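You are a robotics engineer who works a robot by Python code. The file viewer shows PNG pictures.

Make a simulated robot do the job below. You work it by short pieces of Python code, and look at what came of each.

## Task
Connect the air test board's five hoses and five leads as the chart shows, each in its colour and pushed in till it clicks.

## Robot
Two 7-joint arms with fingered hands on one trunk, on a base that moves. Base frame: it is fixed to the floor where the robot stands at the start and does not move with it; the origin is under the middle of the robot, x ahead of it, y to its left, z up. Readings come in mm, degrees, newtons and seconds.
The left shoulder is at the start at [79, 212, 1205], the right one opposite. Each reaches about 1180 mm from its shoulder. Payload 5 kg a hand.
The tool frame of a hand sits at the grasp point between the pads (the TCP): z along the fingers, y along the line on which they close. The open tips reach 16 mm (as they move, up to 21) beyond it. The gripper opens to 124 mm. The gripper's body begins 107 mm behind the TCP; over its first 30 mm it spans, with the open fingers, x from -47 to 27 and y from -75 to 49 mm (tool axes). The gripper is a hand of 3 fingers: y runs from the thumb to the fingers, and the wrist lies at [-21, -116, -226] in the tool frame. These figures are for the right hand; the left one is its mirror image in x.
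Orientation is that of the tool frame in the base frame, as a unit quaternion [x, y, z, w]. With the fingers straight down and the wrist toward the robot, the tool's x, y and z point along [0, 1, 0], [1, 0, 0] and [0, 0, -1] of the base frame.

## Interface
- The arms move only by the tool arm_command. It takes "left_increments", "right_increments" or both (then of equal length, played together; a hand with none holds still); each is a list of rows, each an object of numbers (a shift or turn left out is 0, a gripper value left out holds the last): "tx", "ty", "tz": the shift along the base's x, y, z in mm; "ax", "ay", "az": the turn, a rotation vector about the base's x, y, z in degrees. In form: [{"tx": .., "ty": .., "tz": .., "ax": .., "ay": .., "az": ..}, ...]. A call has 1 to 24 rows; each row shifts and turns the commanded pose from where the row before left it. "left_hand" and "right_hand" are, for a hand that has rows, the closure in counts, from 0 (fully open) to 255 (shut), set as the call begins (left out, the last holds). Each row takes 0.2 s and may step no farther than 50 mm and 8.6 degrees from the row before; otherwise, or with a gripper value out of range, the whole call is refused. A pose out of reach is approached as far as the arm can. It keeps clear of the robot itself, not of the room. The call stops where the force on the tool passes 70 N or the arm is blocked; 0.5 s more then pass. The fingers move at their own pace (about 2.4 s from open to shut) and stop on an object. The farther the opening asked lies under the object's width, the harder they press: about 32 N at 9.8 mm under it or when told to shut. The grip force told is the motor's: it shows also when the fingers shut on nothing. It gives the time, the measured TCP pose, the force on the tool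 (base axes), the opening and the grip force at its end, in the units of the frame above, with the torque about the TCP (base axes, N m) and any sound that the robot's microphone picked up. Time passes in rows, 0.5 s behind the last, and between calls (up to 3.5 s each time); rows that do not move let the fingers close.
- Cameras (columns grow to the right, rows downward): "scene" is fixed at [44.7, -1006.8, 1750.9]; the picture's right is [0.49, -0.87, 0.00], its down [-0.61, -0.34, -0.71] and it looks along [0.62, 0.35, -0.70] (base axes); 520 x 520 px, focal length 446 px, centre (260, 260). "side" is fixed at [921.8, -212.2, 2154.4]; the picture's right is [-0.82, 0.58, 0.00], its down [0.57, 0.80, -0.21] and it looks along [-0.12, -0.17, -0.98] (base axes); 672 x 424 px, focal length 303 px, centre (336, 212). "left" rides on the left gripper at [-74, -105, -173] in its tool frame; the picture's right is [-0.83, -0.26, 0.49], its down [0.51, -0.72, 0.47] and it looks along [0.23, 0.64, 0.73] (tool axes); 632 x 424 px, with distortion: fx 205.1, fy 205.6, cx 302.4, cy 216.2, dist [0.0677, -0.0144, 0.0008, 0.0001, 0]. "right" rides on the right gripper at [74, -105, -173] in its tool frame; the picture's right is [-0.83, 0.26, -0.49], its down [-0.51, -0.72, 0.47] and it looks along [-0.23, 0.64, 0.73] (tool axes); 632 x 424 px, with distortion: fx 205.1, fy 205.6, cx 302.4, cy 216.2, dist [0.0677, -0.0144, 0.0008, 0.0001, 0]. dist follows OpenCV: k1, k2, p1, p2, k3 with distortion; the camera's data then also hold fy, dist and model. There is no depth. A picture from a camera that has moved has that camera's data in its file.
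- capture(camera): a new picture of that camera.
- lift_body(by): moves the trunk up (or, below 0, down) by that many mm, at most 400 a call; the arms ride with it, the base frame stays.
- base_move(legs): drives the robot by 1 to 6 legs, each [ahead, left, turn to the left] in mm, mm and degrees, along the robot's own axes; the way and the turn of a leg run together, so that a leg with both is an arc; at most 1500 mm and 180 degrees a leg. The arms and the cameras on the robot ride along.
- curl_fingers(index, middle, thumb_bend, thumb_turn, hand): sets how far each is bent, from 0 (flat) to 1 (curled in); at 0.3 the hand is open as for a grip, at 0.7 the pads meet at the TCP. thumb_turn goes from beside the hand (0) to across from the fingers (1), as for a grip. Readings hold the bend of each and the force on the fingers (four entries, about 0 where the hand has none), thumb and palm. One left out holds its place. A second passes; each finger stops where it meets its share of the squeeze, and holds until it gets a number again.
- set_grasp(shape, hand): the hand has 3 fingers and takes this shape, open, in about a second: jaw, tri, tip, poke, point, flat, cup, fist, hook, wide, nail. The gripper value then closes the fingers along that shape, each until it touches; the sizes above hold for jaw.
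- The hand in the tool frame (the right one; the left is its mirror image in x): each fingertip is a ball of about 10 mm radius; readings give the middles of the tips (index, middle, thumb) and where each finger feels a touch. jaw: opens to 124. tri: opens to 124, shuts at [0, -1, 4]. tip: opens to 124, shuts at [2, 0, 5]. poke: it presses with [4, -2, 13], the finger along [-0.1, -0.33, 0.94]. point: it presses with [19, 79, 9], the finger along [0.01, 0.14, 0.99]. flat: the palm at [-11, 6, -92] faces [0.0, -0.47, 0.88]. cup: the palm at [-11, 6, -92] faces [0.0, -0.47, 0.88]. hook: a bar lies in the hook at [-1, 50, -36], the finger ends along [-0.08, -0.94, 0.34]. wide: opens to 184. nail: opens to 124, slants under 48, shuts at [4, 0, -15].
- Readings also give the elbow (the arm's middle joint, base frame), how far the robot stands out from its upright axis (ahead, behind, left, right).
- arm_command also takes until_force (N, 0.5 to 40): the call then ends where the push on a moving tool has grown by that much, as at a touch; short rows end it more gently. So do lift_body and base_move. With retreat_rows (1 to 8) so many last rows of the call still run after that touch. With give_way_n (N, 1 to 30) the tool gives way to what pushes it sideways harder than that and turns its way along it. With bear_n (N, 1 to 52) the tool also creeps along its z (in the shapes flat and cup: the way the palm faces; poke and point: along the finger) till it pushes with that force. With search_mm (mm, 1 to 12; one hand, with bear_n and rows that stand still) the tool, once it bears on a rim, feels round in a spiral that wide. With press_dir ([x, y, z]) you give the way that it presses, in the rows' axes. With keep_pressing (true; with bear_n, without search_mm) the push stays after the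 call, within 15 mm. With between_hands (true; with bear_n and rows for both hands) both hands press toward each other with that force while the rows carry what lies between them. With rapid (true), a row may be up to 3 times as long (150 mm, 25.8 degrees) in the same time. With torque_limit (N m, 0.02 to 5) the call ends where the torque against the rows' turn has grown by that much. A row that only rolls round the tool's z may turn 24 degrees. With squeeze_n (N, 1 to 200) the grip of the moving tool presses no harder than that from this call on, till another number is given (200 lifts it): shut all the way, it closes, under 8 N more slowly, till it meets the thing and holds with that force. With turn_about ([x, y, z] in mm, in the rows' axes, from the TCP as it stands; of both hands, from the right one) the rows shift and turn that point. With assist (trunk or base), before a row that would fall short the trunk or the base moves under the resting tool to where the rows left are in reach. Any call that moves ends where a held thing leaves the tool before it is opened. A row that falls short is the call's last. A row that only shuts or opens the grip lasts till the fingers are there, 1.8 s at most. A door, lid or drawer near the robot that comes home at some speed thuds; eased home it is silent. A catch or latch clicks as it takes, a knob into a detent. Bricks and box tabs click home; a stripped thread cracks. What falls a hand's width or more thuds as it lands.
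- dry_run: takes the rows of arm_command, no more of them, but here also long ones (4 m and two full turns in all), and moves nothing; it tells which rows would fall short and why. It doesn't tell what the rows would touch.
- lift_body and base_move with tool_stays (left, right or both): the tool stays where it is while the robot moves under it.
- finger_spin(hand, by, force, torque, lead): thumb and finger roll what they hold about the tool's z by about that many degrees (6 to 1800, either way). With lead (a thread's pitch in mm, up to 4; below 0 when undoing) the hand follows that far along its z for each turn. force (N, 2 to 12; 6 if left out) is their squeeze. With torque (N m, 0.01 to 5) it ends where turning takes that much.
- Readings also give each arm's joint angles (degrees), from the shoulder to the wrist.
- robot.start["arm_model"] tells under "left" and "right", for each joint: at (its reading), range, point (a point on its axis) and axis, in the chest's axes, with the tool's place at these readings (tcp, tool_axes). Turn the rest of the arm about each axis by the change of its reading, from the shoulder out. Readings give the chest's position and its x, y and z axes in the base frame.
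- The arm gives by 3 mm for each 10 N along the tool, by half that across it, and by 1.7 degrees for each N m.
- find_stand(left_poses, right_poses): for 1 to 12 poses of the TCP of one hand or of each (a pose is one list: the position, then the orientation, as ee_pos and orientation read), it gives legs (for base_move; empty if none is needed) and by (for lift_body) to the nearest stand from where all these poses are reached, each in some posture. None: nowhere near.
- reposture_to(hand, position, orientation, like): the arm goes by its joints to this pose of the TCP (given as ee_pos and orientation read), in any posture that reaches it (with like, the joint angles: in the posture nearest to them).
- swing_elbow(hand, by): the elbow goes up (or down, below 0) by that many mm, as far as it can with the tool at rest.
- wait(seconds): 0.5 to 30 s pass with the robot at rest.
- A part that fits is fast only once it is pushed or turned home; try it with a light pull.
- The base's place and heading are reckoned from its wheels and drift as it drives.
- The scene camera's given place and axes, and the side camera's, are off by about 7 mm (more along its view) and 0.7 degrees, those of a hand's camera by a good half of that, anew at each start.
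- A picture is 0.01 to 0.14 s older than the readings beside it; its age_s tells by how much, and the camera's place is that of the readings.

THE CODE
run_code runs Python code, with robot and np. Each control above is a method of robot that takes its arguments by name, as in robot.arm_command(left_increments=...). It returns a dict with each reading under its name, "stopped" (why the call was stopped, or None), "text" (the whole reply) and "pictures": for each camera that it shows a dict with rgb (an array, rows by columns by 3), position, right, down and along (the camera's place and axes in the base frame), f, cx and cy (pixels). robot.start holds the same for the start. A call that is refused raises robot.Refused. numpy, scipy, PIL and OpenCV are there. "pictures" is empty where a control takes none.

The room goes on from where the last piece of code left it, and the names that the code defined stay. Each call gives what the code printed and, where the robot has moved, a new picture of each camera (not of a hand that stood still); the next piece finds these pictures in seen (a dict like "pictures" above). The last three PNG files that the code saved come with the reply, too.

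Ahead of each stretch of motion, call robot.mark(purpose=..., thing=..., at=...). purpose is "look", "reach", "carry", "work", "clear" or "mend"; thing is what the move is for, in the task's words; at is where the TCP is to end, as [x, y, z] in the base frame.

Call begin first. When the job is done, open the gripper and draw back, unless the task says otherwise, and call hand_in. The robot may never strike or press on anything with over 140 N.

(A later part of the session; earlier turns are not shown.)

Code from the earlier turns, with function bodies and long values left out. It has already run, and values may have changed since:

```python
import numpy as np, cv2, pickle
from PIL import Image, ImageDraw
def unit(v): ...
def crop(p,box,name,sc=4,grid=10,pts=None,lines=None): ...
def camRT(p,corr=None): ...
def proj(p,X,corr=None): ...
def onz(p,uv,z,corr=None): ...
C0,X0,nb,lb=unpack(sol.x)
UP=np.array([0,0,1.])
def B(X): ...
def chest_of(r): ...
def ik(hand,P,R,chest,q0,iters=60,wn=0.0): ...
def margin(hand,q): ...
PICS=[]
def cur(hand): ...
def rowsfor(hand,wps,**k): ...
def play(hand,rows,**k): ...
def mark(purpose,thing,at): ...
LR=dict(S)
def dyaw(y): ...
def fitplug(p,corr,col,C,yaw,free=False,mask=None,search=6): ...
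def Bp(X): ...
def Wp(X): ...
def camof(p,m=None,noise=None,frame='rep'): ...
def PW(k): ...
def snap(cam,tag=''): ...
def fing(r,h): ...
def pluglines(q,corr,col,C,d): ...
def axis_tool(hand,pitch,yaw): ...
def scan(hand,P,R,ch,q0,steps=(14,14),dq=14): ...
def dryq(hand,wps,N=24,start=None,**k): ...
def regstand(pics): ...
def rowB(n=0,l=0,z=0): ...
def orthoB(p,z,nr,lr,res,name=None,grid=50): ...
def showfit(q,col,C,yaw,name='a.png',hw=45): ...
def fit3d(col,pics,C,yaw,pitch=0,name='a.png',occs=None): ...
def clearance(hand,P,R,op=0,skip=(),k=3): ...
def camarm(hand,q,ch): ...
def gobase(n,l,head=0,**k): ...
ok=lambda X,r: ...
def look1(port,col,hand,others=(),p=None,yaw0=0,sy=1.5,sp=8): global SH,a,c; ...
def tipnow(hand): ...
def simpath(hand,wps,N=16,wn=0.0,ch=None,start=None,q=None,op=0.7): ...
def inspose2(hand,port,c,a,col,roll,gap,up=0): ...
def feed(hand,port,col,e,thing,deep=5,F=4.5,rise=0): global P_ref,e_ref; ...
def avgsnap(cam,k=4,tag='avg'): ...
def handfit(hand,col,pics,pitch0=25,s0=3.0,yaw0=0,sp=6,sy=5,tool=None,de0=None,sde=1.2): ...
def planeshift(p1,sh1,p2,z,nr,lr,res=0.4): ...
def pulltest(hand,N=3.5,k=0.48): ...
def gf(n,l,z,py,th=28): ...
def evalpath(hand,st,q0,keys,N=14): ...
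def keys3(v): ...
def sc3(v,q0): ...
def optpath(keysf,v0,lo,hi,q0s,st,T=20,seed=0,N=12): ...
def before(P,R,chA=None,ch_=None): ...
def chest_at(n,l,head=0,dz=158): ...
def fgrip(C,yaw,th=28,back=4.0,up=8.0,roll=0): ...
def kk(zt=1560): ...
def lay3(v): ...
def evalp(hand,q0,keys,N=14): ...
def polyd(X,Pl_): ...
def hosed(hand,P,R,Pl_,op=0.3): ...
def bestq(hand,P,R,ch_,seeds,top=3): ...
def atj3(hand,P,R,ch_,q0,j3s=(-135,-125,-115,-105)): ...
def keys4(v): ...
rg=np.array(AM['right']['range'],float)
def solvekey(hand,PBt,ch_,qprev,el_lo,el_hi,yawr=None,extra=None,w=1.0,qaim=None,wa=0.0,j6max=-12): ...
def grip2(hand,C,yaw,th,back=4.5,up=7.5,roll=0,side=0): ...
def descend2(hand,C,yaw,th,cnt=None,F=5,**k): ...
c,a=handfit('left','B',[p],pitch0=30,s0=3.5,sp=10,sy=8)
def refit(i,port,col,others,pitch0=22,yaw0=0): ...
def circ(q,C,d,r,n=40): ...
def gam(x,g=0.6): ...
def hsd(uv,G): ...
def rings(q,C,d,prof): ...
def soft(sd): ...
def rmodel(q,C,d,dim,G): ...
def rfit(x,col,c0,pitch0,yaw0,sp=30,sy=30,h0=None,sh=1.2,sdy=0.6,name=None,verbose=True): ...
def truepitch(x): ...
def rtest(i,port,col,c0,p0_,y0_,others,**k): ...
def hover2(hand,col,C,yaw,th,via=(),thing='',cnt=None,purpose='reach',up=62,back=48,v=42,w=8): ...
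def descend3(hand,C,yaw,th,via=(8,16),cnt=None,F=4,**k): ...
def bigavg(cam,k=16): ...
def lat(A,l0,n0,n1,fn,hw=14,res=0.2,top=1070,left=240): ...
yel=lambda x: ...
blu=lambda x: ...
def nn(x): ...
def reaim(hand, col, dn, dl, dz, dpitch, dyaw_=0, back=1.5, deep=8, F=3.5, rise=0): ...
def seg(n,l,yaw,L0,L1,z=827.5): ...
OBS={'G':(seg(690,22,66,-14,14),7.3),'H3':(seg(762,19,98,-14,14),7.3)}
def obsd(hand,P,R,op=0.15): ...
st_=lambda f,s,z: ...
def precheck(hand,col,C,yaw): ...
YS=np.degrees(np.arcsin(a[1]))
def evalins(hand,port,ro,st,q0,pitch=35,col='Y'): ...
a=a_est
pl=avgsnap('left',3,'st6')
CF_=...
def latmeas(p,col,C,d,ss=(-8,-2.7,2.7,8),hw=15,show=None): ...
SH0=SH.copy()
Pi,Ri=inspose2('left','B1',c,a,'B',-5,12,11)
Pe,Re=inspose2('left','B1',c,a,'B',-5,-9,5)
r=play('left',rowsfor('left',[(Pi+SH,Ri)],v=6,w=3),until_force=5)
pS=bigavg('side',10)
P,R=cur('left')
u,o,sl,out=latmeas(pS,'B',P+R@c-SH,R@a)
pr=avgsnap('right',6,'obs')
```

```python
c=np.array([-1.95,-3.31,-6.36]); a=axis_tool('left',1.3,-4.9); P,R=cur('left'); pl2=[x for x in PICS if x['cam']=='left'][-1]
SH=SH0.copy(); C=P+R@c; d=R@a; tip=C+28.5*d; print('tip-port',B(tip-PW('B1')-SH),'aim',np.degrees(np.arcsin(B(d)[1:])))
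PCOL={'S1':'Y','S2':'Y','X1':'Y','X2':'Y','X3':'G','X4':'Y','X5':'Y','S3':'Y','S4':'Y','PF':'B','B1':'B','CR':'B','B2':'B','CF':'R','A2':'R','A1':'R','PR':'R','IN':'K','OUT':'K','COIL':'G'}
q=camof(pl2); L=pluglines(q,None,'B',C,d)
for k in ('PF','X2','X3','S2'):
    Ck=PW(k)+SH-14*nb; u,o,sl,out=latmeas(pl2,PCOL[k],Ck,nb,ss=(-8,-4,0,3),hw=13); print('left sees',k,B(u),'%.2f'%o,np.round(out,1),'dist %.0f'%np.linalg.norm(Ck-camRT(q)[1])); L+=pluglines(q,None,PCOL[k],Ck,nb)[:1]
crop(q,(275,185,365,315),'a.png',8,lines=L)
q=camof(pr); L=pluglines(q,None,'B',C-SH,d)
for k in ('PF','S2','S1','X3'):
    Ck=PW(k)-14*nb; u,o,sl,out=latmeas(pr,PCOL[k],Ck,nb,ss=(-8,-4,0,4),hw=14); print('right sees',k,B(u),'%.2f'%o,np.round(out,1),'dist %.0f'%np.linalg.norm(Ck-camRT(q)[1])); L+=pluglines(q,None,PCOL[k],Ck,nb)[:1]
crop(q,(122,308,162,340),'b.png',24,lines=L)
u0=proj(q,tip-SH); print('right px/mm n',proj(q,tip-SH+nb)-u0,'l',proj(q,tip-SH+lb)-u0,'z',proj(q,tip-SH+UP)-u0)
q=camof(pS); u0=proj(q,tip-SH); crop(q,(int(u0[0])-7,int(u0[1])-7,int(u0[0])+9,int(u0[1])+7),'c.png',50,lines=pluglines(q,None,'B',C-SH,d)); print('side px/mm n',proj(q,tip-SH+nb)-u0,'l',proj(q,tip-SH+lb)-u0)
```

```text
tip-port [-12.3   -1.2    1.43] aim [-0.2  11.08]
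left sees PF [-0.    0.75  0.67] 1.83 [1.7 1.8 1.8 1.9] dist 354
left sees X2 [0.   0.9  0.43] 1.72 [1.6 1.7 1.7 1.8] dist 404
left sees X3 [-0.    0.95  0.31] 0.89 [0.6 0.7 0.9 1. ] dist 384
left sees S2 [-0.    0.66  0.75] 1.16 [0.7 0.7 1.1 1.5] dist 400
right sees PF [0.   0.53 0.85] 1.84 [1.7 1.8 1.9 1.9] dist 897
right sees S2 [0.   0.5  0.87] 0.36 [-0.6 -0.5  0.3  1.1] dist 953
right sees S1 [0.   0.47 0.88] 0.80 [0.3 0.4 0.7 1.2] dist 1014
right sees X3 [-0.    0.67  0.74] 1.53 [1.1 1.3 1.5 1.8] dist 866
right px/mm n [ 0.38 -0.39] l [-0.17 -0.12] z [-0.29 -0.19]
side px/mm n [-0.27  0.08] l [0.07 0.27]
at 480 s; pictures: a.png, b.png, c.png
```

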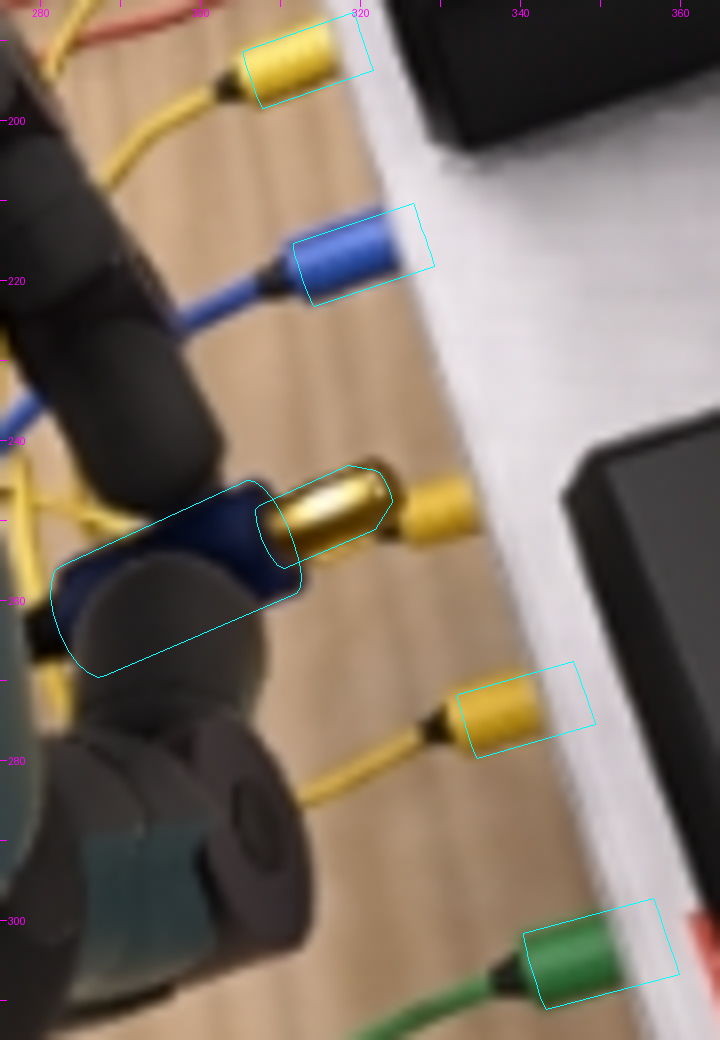

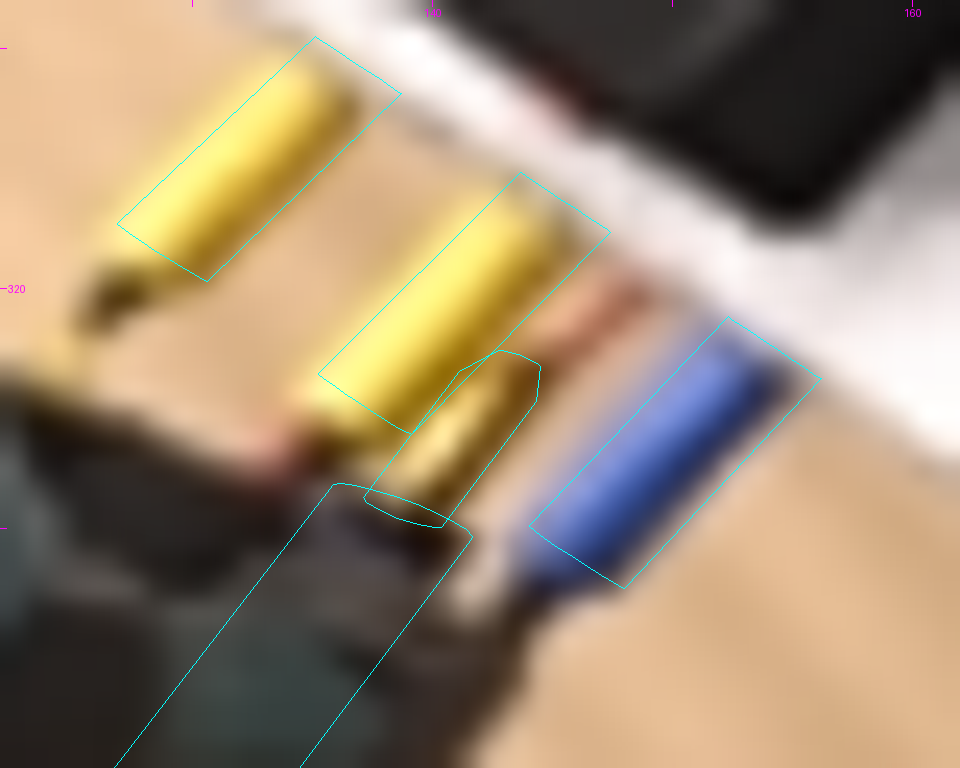

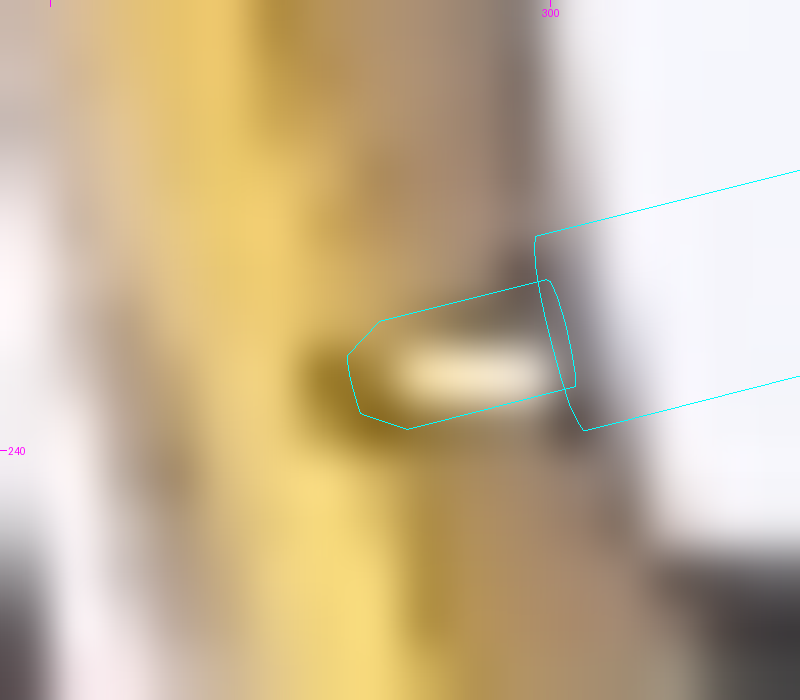

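```python
e=np.array([-11.3,-0.6,-0.9])
r=feed('left','B1','B',e,'blue hose into VALVE B1',deep=5,F=3.5,rise=0.8); fing(r,'left')
def views(port,col,hand='left'):
    P,R=cur(hand); C=P+R@c; d=R@a; oth='right' if hand=='left' else 'left'
    p=avgsnap(hand,4,port+'in'); q=camof(p); u=proj(q,C+10*d); A1=np.array(crop(q,(int(u[0])-28,int(u[1])-22,int(u[0])+28,int(u[1])+22),None,12,grid=1000,lines=pluglines(q,None,col,C,d)+[circ(q,PW(port)+SH,nb,10.5)]))
    p2=avgsnap(oth,5,'obs'); q=camof(p2); u=proj(q,PW(port)-12*nb); A2=np.array(crop(q,(int(u[0])-14,int(u[1])-11,int(u[0])+14,int(u[1])+11),None,24,grid=1000,lines=pluglines(q,None,col,C-SH,d)+[circ(q,PW(port),nb,10.5)]))
    Image.fromarray(np.hstack([A1,A2])).save('a.png'); return p,p2
views('B1','B');
```

```text
stopped: stopped in row 9 (left hand): the force on the tool changed by as much as was asked; the commanded pose now lies on the row's line, as far along as the tool got | t 482.5
  left B [1036.4   -54.26 1070.6 ] F [-0.35 -0.77 -0.4 ] open 4.5 grip 15.7 q [45.9, 18.2, -8.4, 91.8, -19.1, -107.8, 73.8] el [ 607. -234. 1033.]
   ['left_touch: [[-0.3, 4.2, -6.5], -, [0.1, -10.3, -7.3]]', "left joints allow a turn about the tool's z of: [270.0, -130.0]", "stopped in row 9 (left hand): the force on the tool changed by as much as was asked; the commanded pose now lies on the row's line, as far along as the tool got"]
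  tip at [2.3  1.29 0.6 ]
  tips [[-6.3, 11.0, -13.6], [11.9, -3.2, -70.9], [-3.0, -17.1, -15.6]] ff [13.9, 0.0, 0.1, 0.0, 15.9, 0.0] bend [0.75, 1.0, 0.5, 1.0] mom [-0.03 -0.05 -0.03]
at 483 s; pictures: scene, left, side, a.png
```

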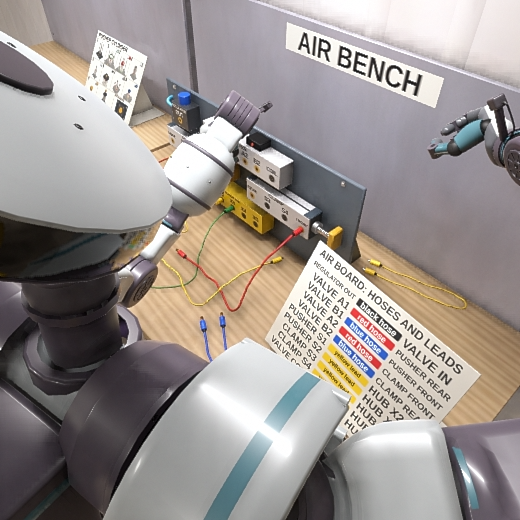

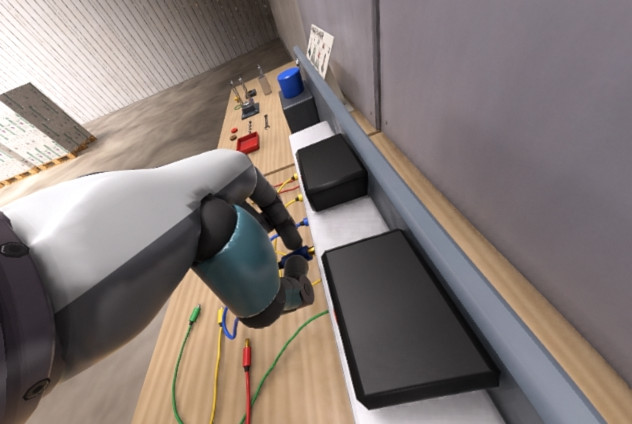

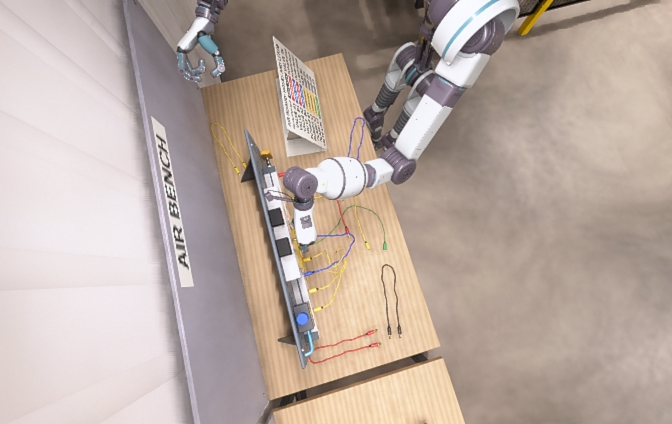

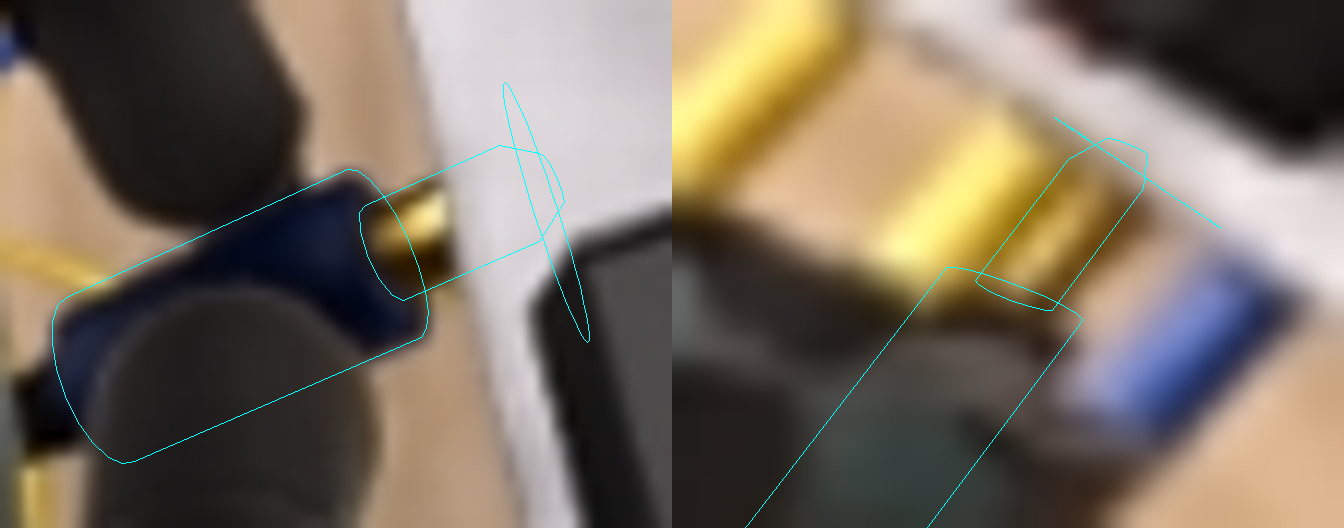

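```python
r=play('left',[rowB(0.9,0,0.4),rowB(0.6,0,1.2),rowB(0.6,0,1.2),rowB(0.6,0,1.2),rowB(0.6,0,1.0),rowB(0),rowB(0)]); print(tipnow('left'),B(r['left_mean force'])); fing(r,'left'); p,p2=views('B1','B')
```

```text
stopped: None | t 487.1
  left B [1039.18  -54.82 1075.7 ] F [-0.28 -0.11 -0.4 ] open 0.0 grip 24.0 q [46.6, 18.1, -8.4, 91.3, -19.2, -108.0, 73.6] el [ 613. -235. 1040.]
   ['left_mean force: [0.17, -0.36, 0.03]', 'right_mean force: [0.05, 0.52, 0.11]', "left joints allow a turn about the tool's z of: [270.0, -130.0]", 'heard: thud']
[5.07 0.73 5.7 ] [ 0.29 -0.28  0.03]
  tips [[-7.6, 5.2, -15.4], [12.7, -2.9, -69.3], [-1.4, -8.2, -17.7]] ff [0.0, 0.1, 0.0, 0.0, 0.0, 0.0] bend [0.76, 1.0, 0.55, 1.0] mom [ 0.01 -0.04 -0.01]
at 487 s; pictures: scene, left, side, a.png
```

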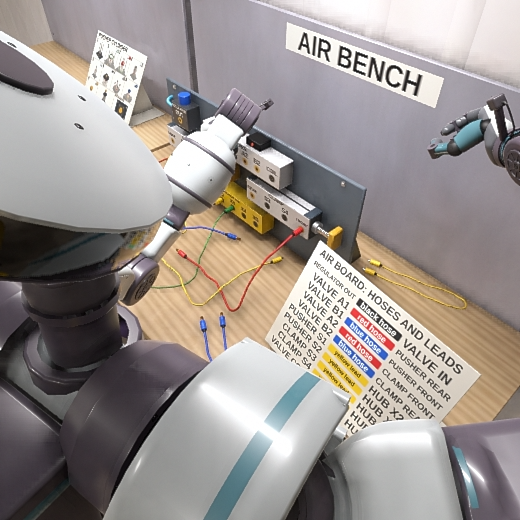

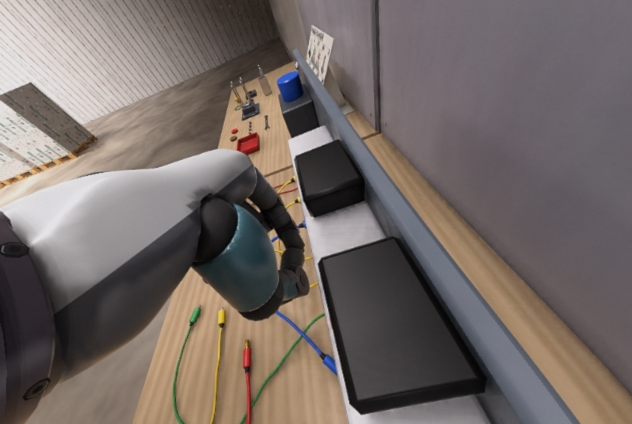

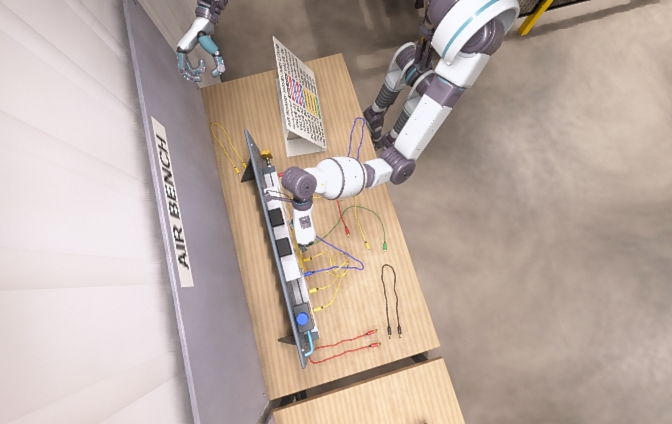

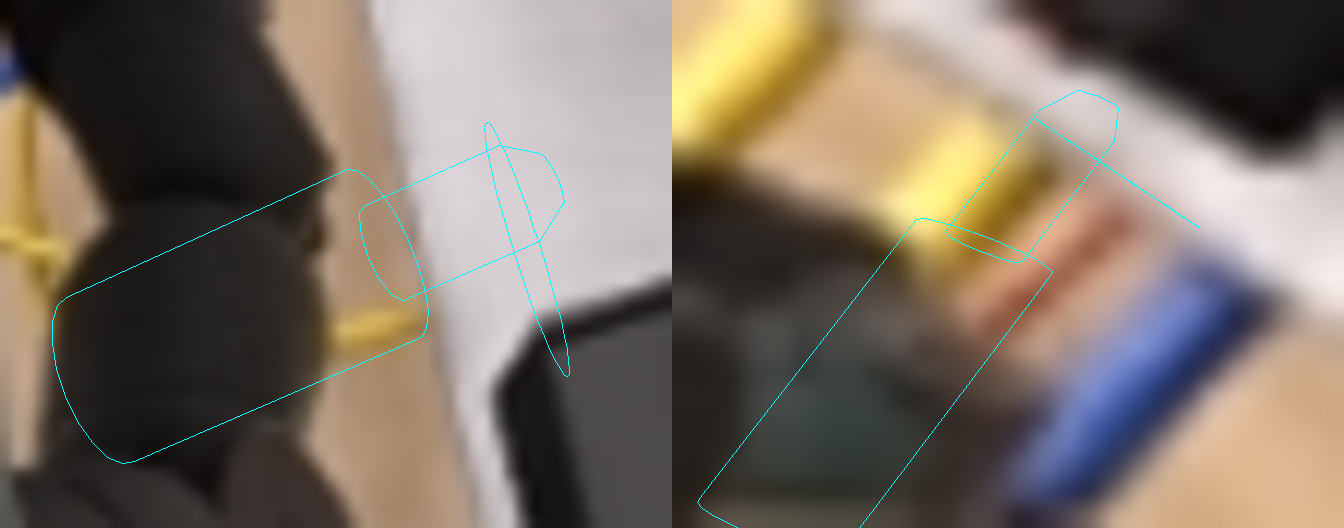

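```python
chN=chest_of(LR); qn=np.array(LR['left_joint angles'])
def insscan(hand,port,ro,pt,q0,col='B',along=3,depth=15,ch_=None,show=True,steps=(10,14)):
    ch_=ch_ or chest_of(LR); sx=1 if hand=='right' else -1; a_=axis_tool(hand,pt,-4); e_=unit(np.array([-sx*a_[2],0,sx*a_[0]])); c_=np.array([sx*4.6,-2.8,-14.6])+a_*along+e_*7.3
    P_,R_=inspose2(hand,port,c_,a_,col,ro,-depth); q_,er=ik(hand,P_,R_,ch_,np.array(q0,float),60,0.0); out=scan(hand,P_,R_,ch_,q_,steps,14)
    if show:
        print(port,'roll',ro,clearance(hand,P_,R_,0,skip=(port,),k=3))
        print('    ',[(int(el[2]),round(margin(hand,x))) for k,x,el in out[::2]])
    b=max(out,key=lambda t:margin(hand,t[1])); 
    if show: print('     best',np.round(b[1]),np.round(b[2]))
    return b
for ro in (0,15,25,35): insscan('left','B1',ro,1,qn)
pl=avgsnap('left',3,'drop2'); ps=avgsnap('scene',4,'s'); orthoB(ps,826,(850,1100),(-300,100),0.5,'a.png',50); orthoB(pl,826,(850,1100),(-300,100),0.5,'b.png',50)
```

```text
B1 roll 0 [(1.6, 'valves', 'thumb'), (8.0, 'sol', 'thumb'), (45.9, 'plate', 'thumb')]
     [(1361, -9), (1286, -8), (1210, -5), (1141, 2), (1089, 12), (1063, 10), (1066, 3), (1093, -1), (1139, -1), (1197, 2), (1261, 7), (1327, 14)]
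     best [  54.   -5.   18.   82.  -51. -101.   46.] [ 698. -385. 1073.]
B1 roll 15 [(1.6, 'valves', 'thumb'), (6.2, 'sol', 'index'), (45.3, 'plate', 'palm')]
     [(1413, 30), (1350, 22), (1287, 14), (1225, 6), (1168, 1), (1123, -3), (1095, -3), (1089, 0), (1107, 7), (1150, 10), (1213, 3), (1287, -2)]
     best [ 106.   47. -110.   77.   78.  -85.  111.] [ 583.  -45. 1414.]
B1 roll 25 [(-0.3, 'valves', 'index'), (4.6, 'sol', 'palm'), (44.6, 'plate', 'palm')]
     [(1397, 31), (1337, 23), (1277, 14), (1218, 7), (1166, 0), (1128, -4), (1109, -5), (1109, -3), (1132, 3), (1178, 12), (1241, 6), (1315, 3)]
     best [ 103.   48. -105.   73.   85.  -84.  104.] [ 575.  -39. 1397.]
B1 roll 35 [(-3.0, 'valves', 'index'), (5.6, 'sol', 'palm'), (44.2, 'plate', 'palm')]
     [(1429, 29), (1373, 30), (1317, 21), (1260, 13), (1207, 5), (1162, -1), (1134, -6), (1124, -7), (1134, -5), (1163, 0), (1212, 8), (1275, 9)]
     best [ 104.   48. -108.   68.   97.  -81.   97.] [ 576.  -40. 1401.]
at 490 s; pictures: a.png, b.png
```

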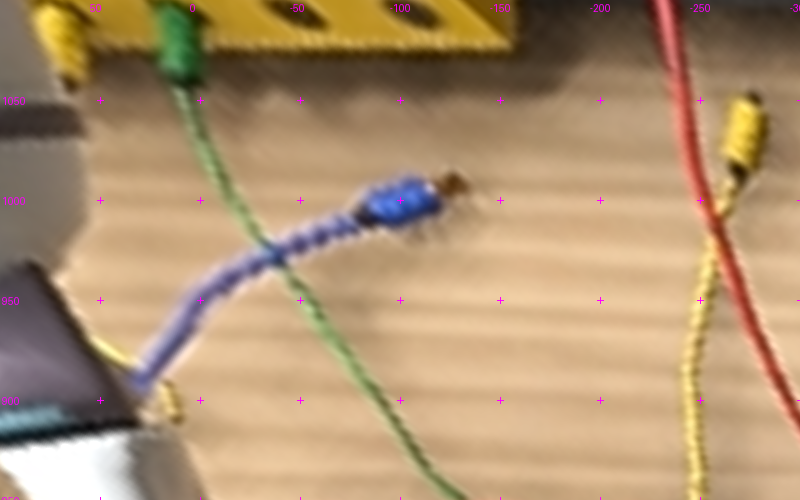

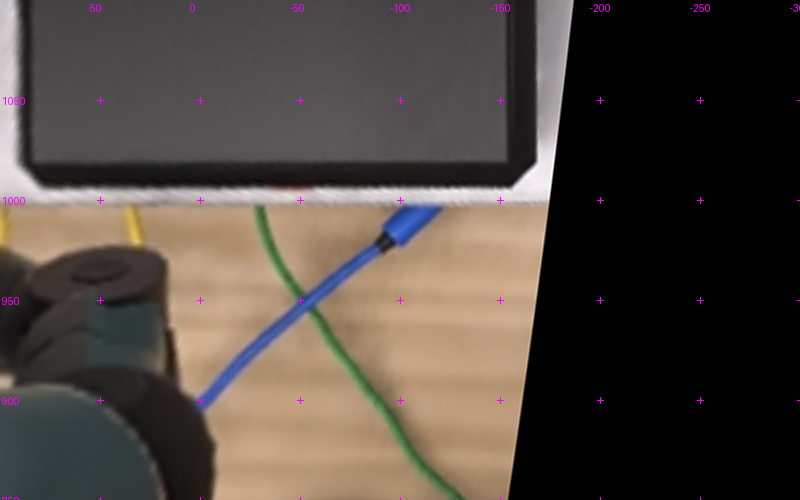

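```python
import inspect
ps=bigavg('side',8); 
orthoB(ps,827.5,(620,1120),(-480,480),1.0,'a.png')
pl=avgsnap('left',3); Image.fromarray(pl['rgb']).resize((1264,848),Image.BICUBIC).save('b.png')
pr=avgsnap('right',3); Image.fromarray(pr['rgb']).resize((1264,848),Image.BICUBIC).save('c.png')
print(cur('left'), Bp(cur('left')[0]), LR['left_joint angles'])
```

```text
(array([ 953.9, -415.9, 1075.7]), array([[-0.94,  0.26,  0.23],
       [ 0.27,  0.96,  0.01],
       [-0.22,  0.07, -0.97]])) [1025.81  -50.68 1075.7 ] [46.6, 18.1, -8.4, 91.3, -19.2, -108.0, 73.6]
at 493 s; pictures: a.png, b.png, c.png
```

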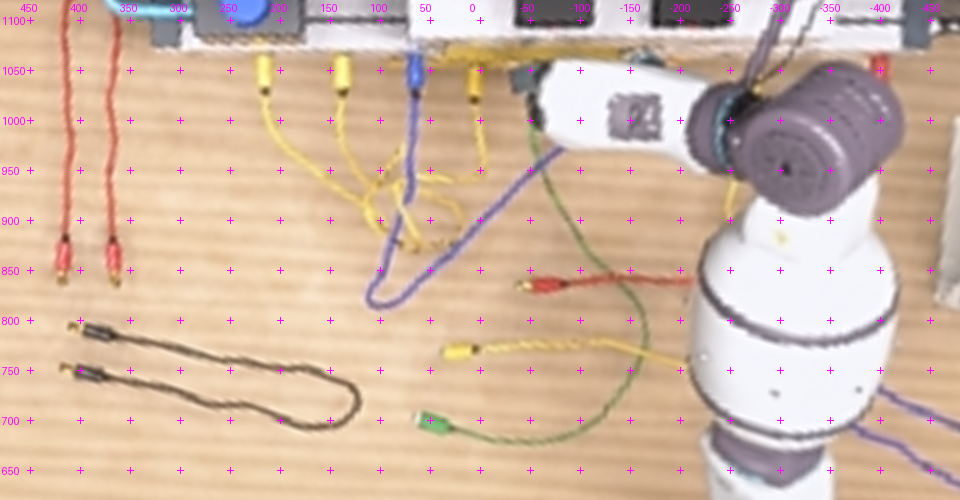

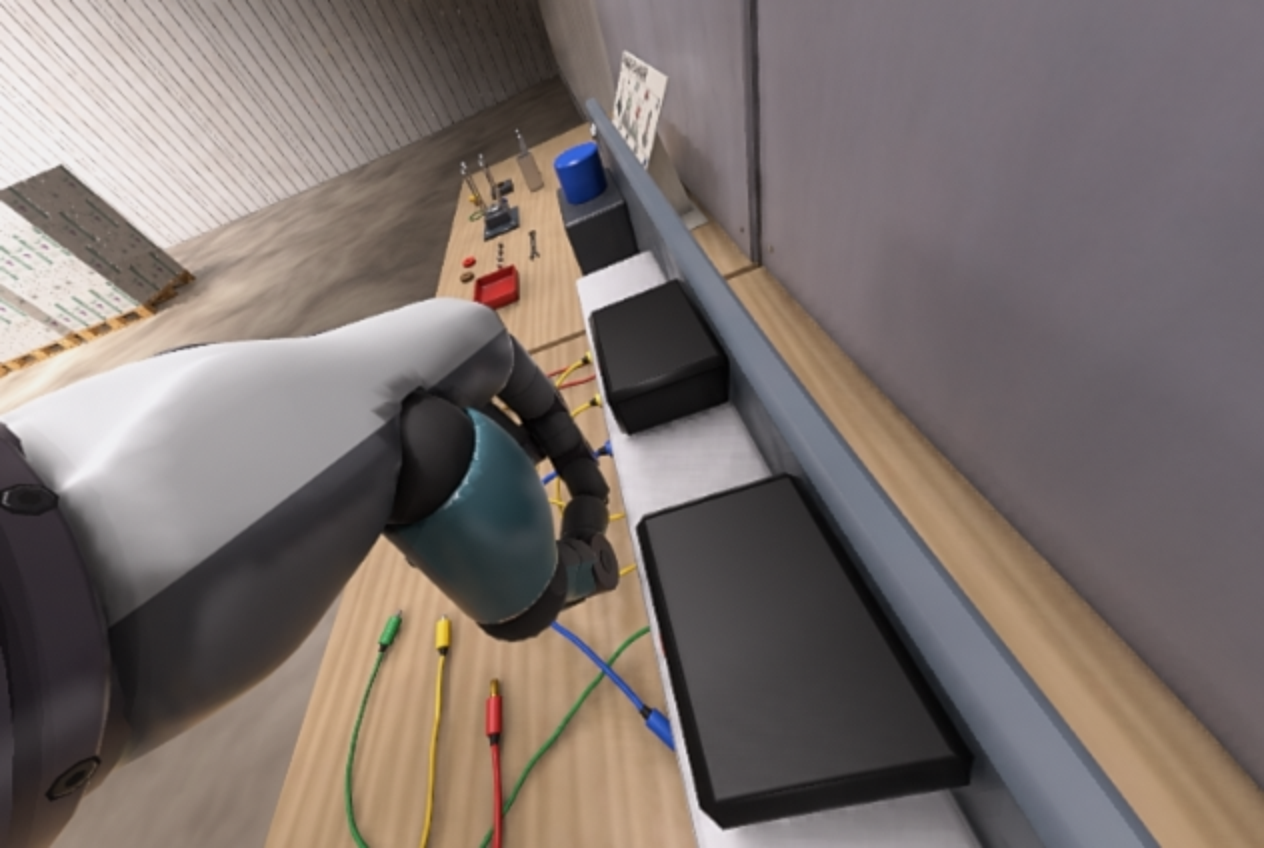

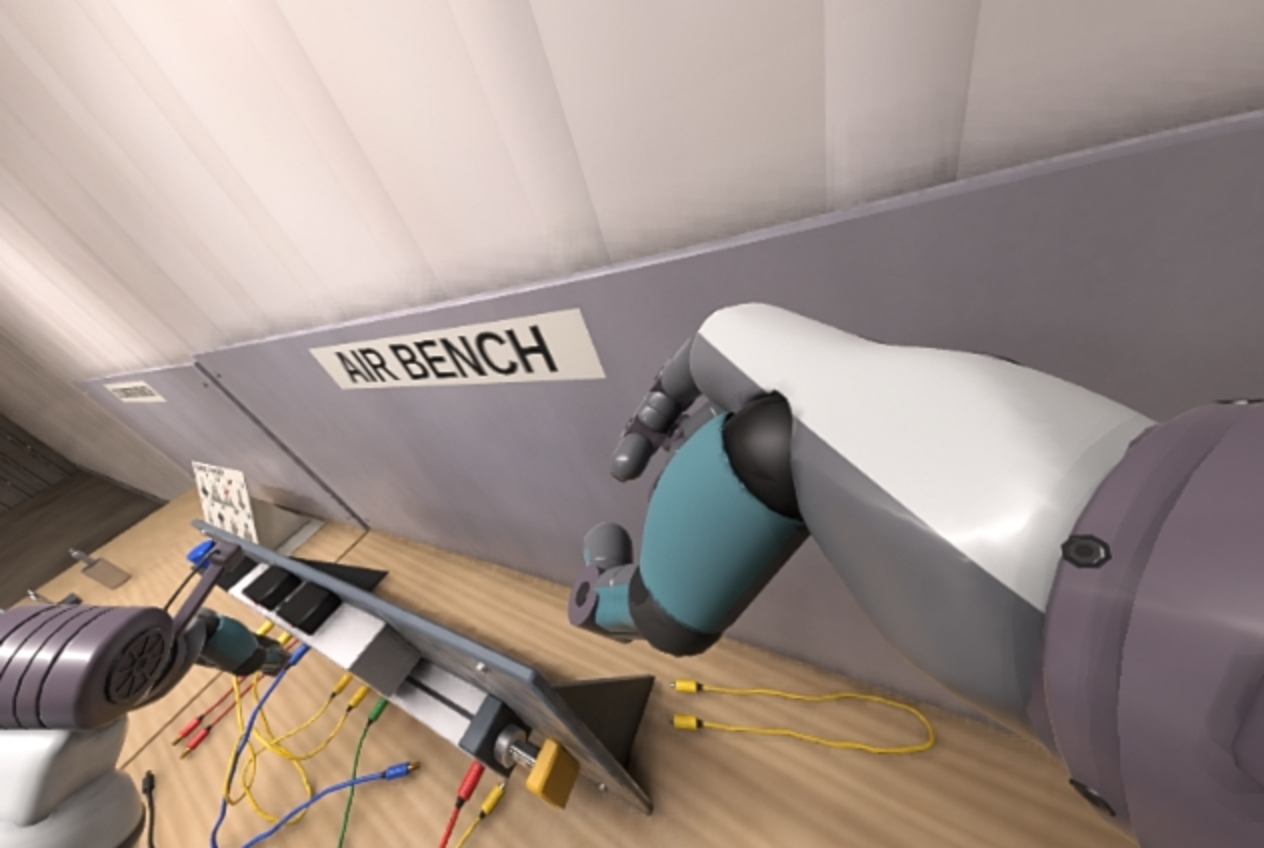

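```python
qr=camof(pr); ql=camof(pl)
C0=Wp([990,-108,827.5])
Cr,yr,s=fitplug(qr,None,'B',C0,-48,search=12); print('right',Bp(Cr),yr,s)
showfit(qr,'B',Cr,yr,'a.png',30)
u=proj(ql,Cr); print(u); crop(ql,(300,320,370,390),'b.png',10,lines=pluglines(ql,None,'B',Cr,dyaw(yr)))
ch=chest_of(LR); print(np.round(rg))
for th in (0,5,10,15):
    Pg,Rg=grip2('left',Cr,yr,th,back=3.5,up=4.0)
    q,e=ik('left',Pg,Rg,ch,np.array([106,47,-110,77,78,-85,111.]),80,0.0)
    print(th,round(e,1),clearance('left',Pg,Rg,0.3,k=4))
    print('   ',[(int(el[2]),round(margin('left',x)),camarm('left',x,ch)) for k,x,el in scan('left',Pg,Rg,ch,q,(8,10),14)[::2]])
print(list(OBS.keys()))
```

```text
right [989.87 -98.27 827.5 ] -59.10296397066794 0.9647967023969315
[329.61 358.71]
[[ -66.  170.]
 [ -23.  147.]
 [-147.  147.]
 [   2.  144.]
 [-164.  164.]
 [-115.  115.]
 [-172.  172.]]
0 0.0 [(0.3, 'hub', 'index'), (1.2, 'table', 'index'), (2.0, 'X3', 'middle'), (35.6, 'clamp', 'palm')]
    [(1042, 51, (-56, 92)), (1109, 57, (-73, 79)), (1171, 57, (-84, 68)), (1228, 57, (-89, 60)), (1283, 37, (-91, 57)), (1339, 16, (-90, 59)), (1390, -2, (-83, 69)), (1428, -16, (-71, 80)), (1448, -26, (-59, 90))]
5 0.0 [(0.6, 'X3', 'middle'), (1.4, 'table', 'index'), (1.7, 'hub', 'index'), (42.6, 'clamp', 'palm')]
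    [(1043, 55, (-57, 91)), (1110, 57, (-73, 79)), (1172, 57, (-82, 69)), (1227, 57, (-87, 64)), (1280, 38, (-88, 62)), (1333, 18, (-85, 66)), (1381, 1, (-78, 74)), (1417, -12, (-67, 84)), (1438, -23, (-56, 92))]
10 0.0 [(-0.1, 'X3', 'middle'), (1.5, 'table', 'index'), (3.0, 'hub', 'index'), (42.4, 'X2', 'middle')]
    [(1045, 57, (-57, 91)), (1112, 57, (-72, 80)), (1172, 57, (-80, 72)), (1226, 57, (-83, 69)), (1277, 39, (-83, 69)), (1326, 20, (-79, 73)), (1369, 4, (-72, 80)), (1402, -9, (-63, 87)), (1425, -18, (-53, 93))]
15 0.0 [(-0.5, 'X3', 'index'), (1.7, 'table', 'index'), (4.4, 'hub', 'index'), (37.5, 'X2', 'palm')]
    [(1048, 58, (-57, 91)), (1114, 58, (-70, 82)), (1173, 58, (-76, 76)), (1225, 58, (-78, 74)), (1273, 40, (-77, 75)), (1318, 22, (-73, 79)), (1356, 7, (-67, 84)), (1385, -4, (-59, 90)), (1407, -13, (-50, 95))]
['G', 'H3']
at 493 s; pictures: a.png, b.png
```

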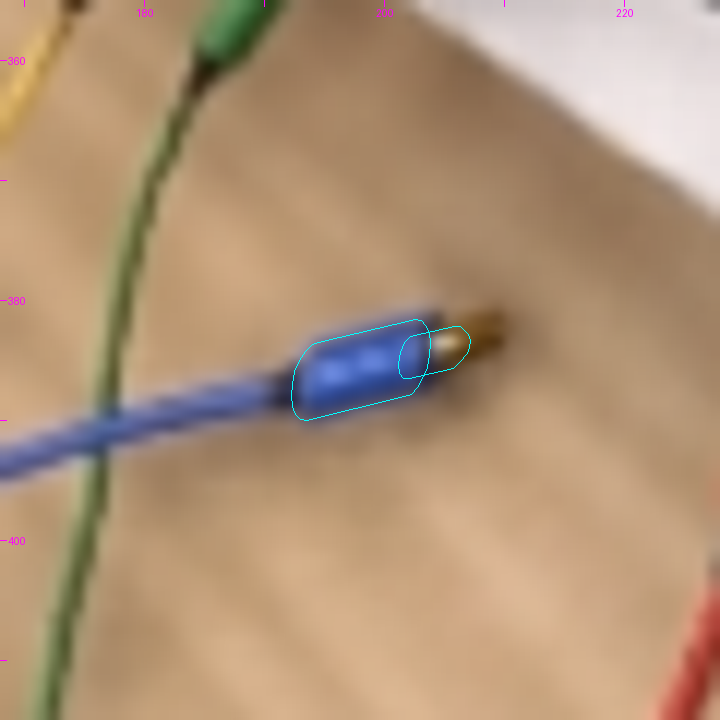

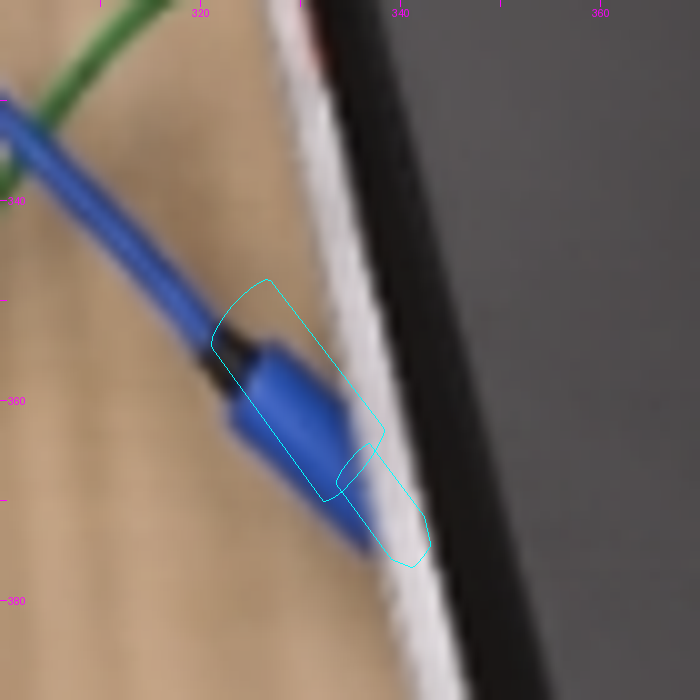

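```python
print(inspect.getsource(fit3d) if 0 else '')
def tri2(obs):
    A=np.zeros((3,3)); b=np.zeros(3); rs=[]
    for q,uv in obs:
        o=camRT(q)[1]; d=unit(onz(q,uv,600.)-o); Mx=np.eye(3)-np.outer(d,d); A+=Mx; b+=Mx@o; rs.append((o,d))
    X=np.linalg.solve(A,b); return Bp(X),[round(float(np.linalg.norm(np.cross(X-o,d))),1) for o,d in rs]
print('tail',tri2([(qr,(192.8,387.0)),(ql,(325,357.8))]))
print('boot',tri2([(qr,(190.3,387.6)),(ql,(321.5,354))]))
psc=avgsnap('scene',6); qs=camof(psc); u=proj(qs,Cr); print(u); crop(psc,(u[0]-30,u[1]-30,u[0]+30,u[1]+30),'c.png',12,pts=[u])
for z in (827.5,835,845,855): print(z,Bp(onz(qr,(192.8,387.0),z)),Bp(onz(qr,(209.8,382.2),z)),Bp(onz(ql,(325,357.8),z)))
```

```text
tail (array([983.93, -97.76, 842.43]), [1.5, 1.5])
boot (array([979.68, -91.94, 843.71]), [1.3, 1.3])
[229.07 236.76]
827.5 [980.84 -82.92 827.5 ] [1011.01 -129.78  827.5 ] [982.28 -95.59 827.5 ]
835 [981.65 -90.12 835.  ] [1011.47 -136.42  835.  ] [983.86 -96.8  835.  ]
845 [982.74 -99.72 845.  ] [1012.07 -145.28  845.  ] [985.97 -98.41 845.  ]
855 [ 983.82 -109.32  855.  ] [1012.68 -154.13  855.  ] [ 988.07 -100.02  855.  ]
at 495 s; pictures: c.png
```

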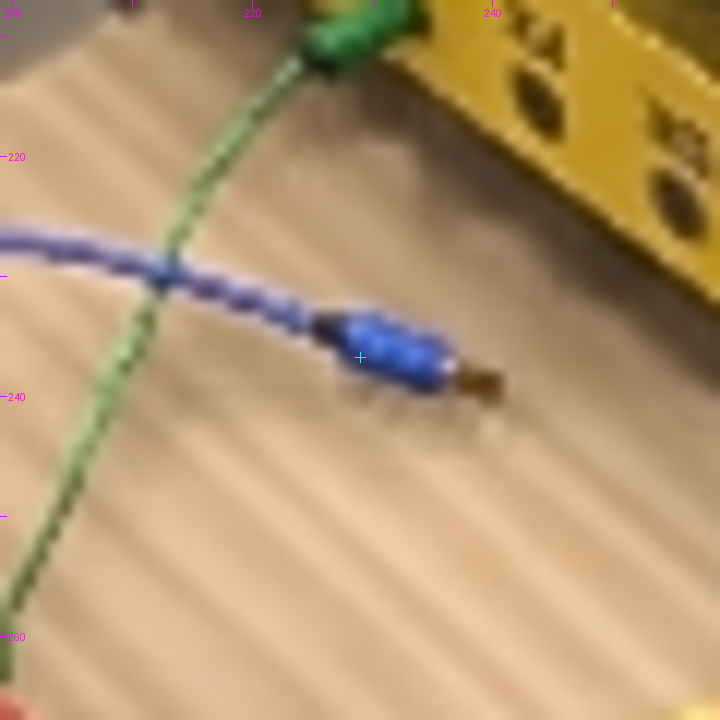

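```python
for nm__,obs in (('tail',[(qr,(192.8,387.0)),(ql,(325,357.8)),(qs,(227.5,235.0))]),('front',[(qr,(204.5,383.8)),(qs,(235.5,238.0))]),('tip',[(qr,(209.5,382.2)),(qs,(240.3,239.3))])):
    print(nm__,tri2(obs))
print(Bp(onz(qr,(209.5,382.2),824.5)),Bp(onz(qs,(240.3,239.3),824.5)))
crop(qs,(150,60,330,280),'a.png',4.5,grid=20,pts=[proj(qs,PW(k)) for k in PCOL])
Image.fromarray(psc['rgb']).resize((1040,1040),Image.BICUBIC).save('b.png')
```

```text
tail (array([983.63, -97.55, 839.97]), [2.3, 1.2, 1.7])
front (array([1001.47, -115.68,  827.4 ]), [0.2, 0.2])
tip (array([1010.5 , -127.84,  825.36]), [0.7, 0.7])
[1010.43 -126.11  824.5 ] [1010.75 -128.05  824.5 ]
at 495 s; pictures: a.png, b.png
```

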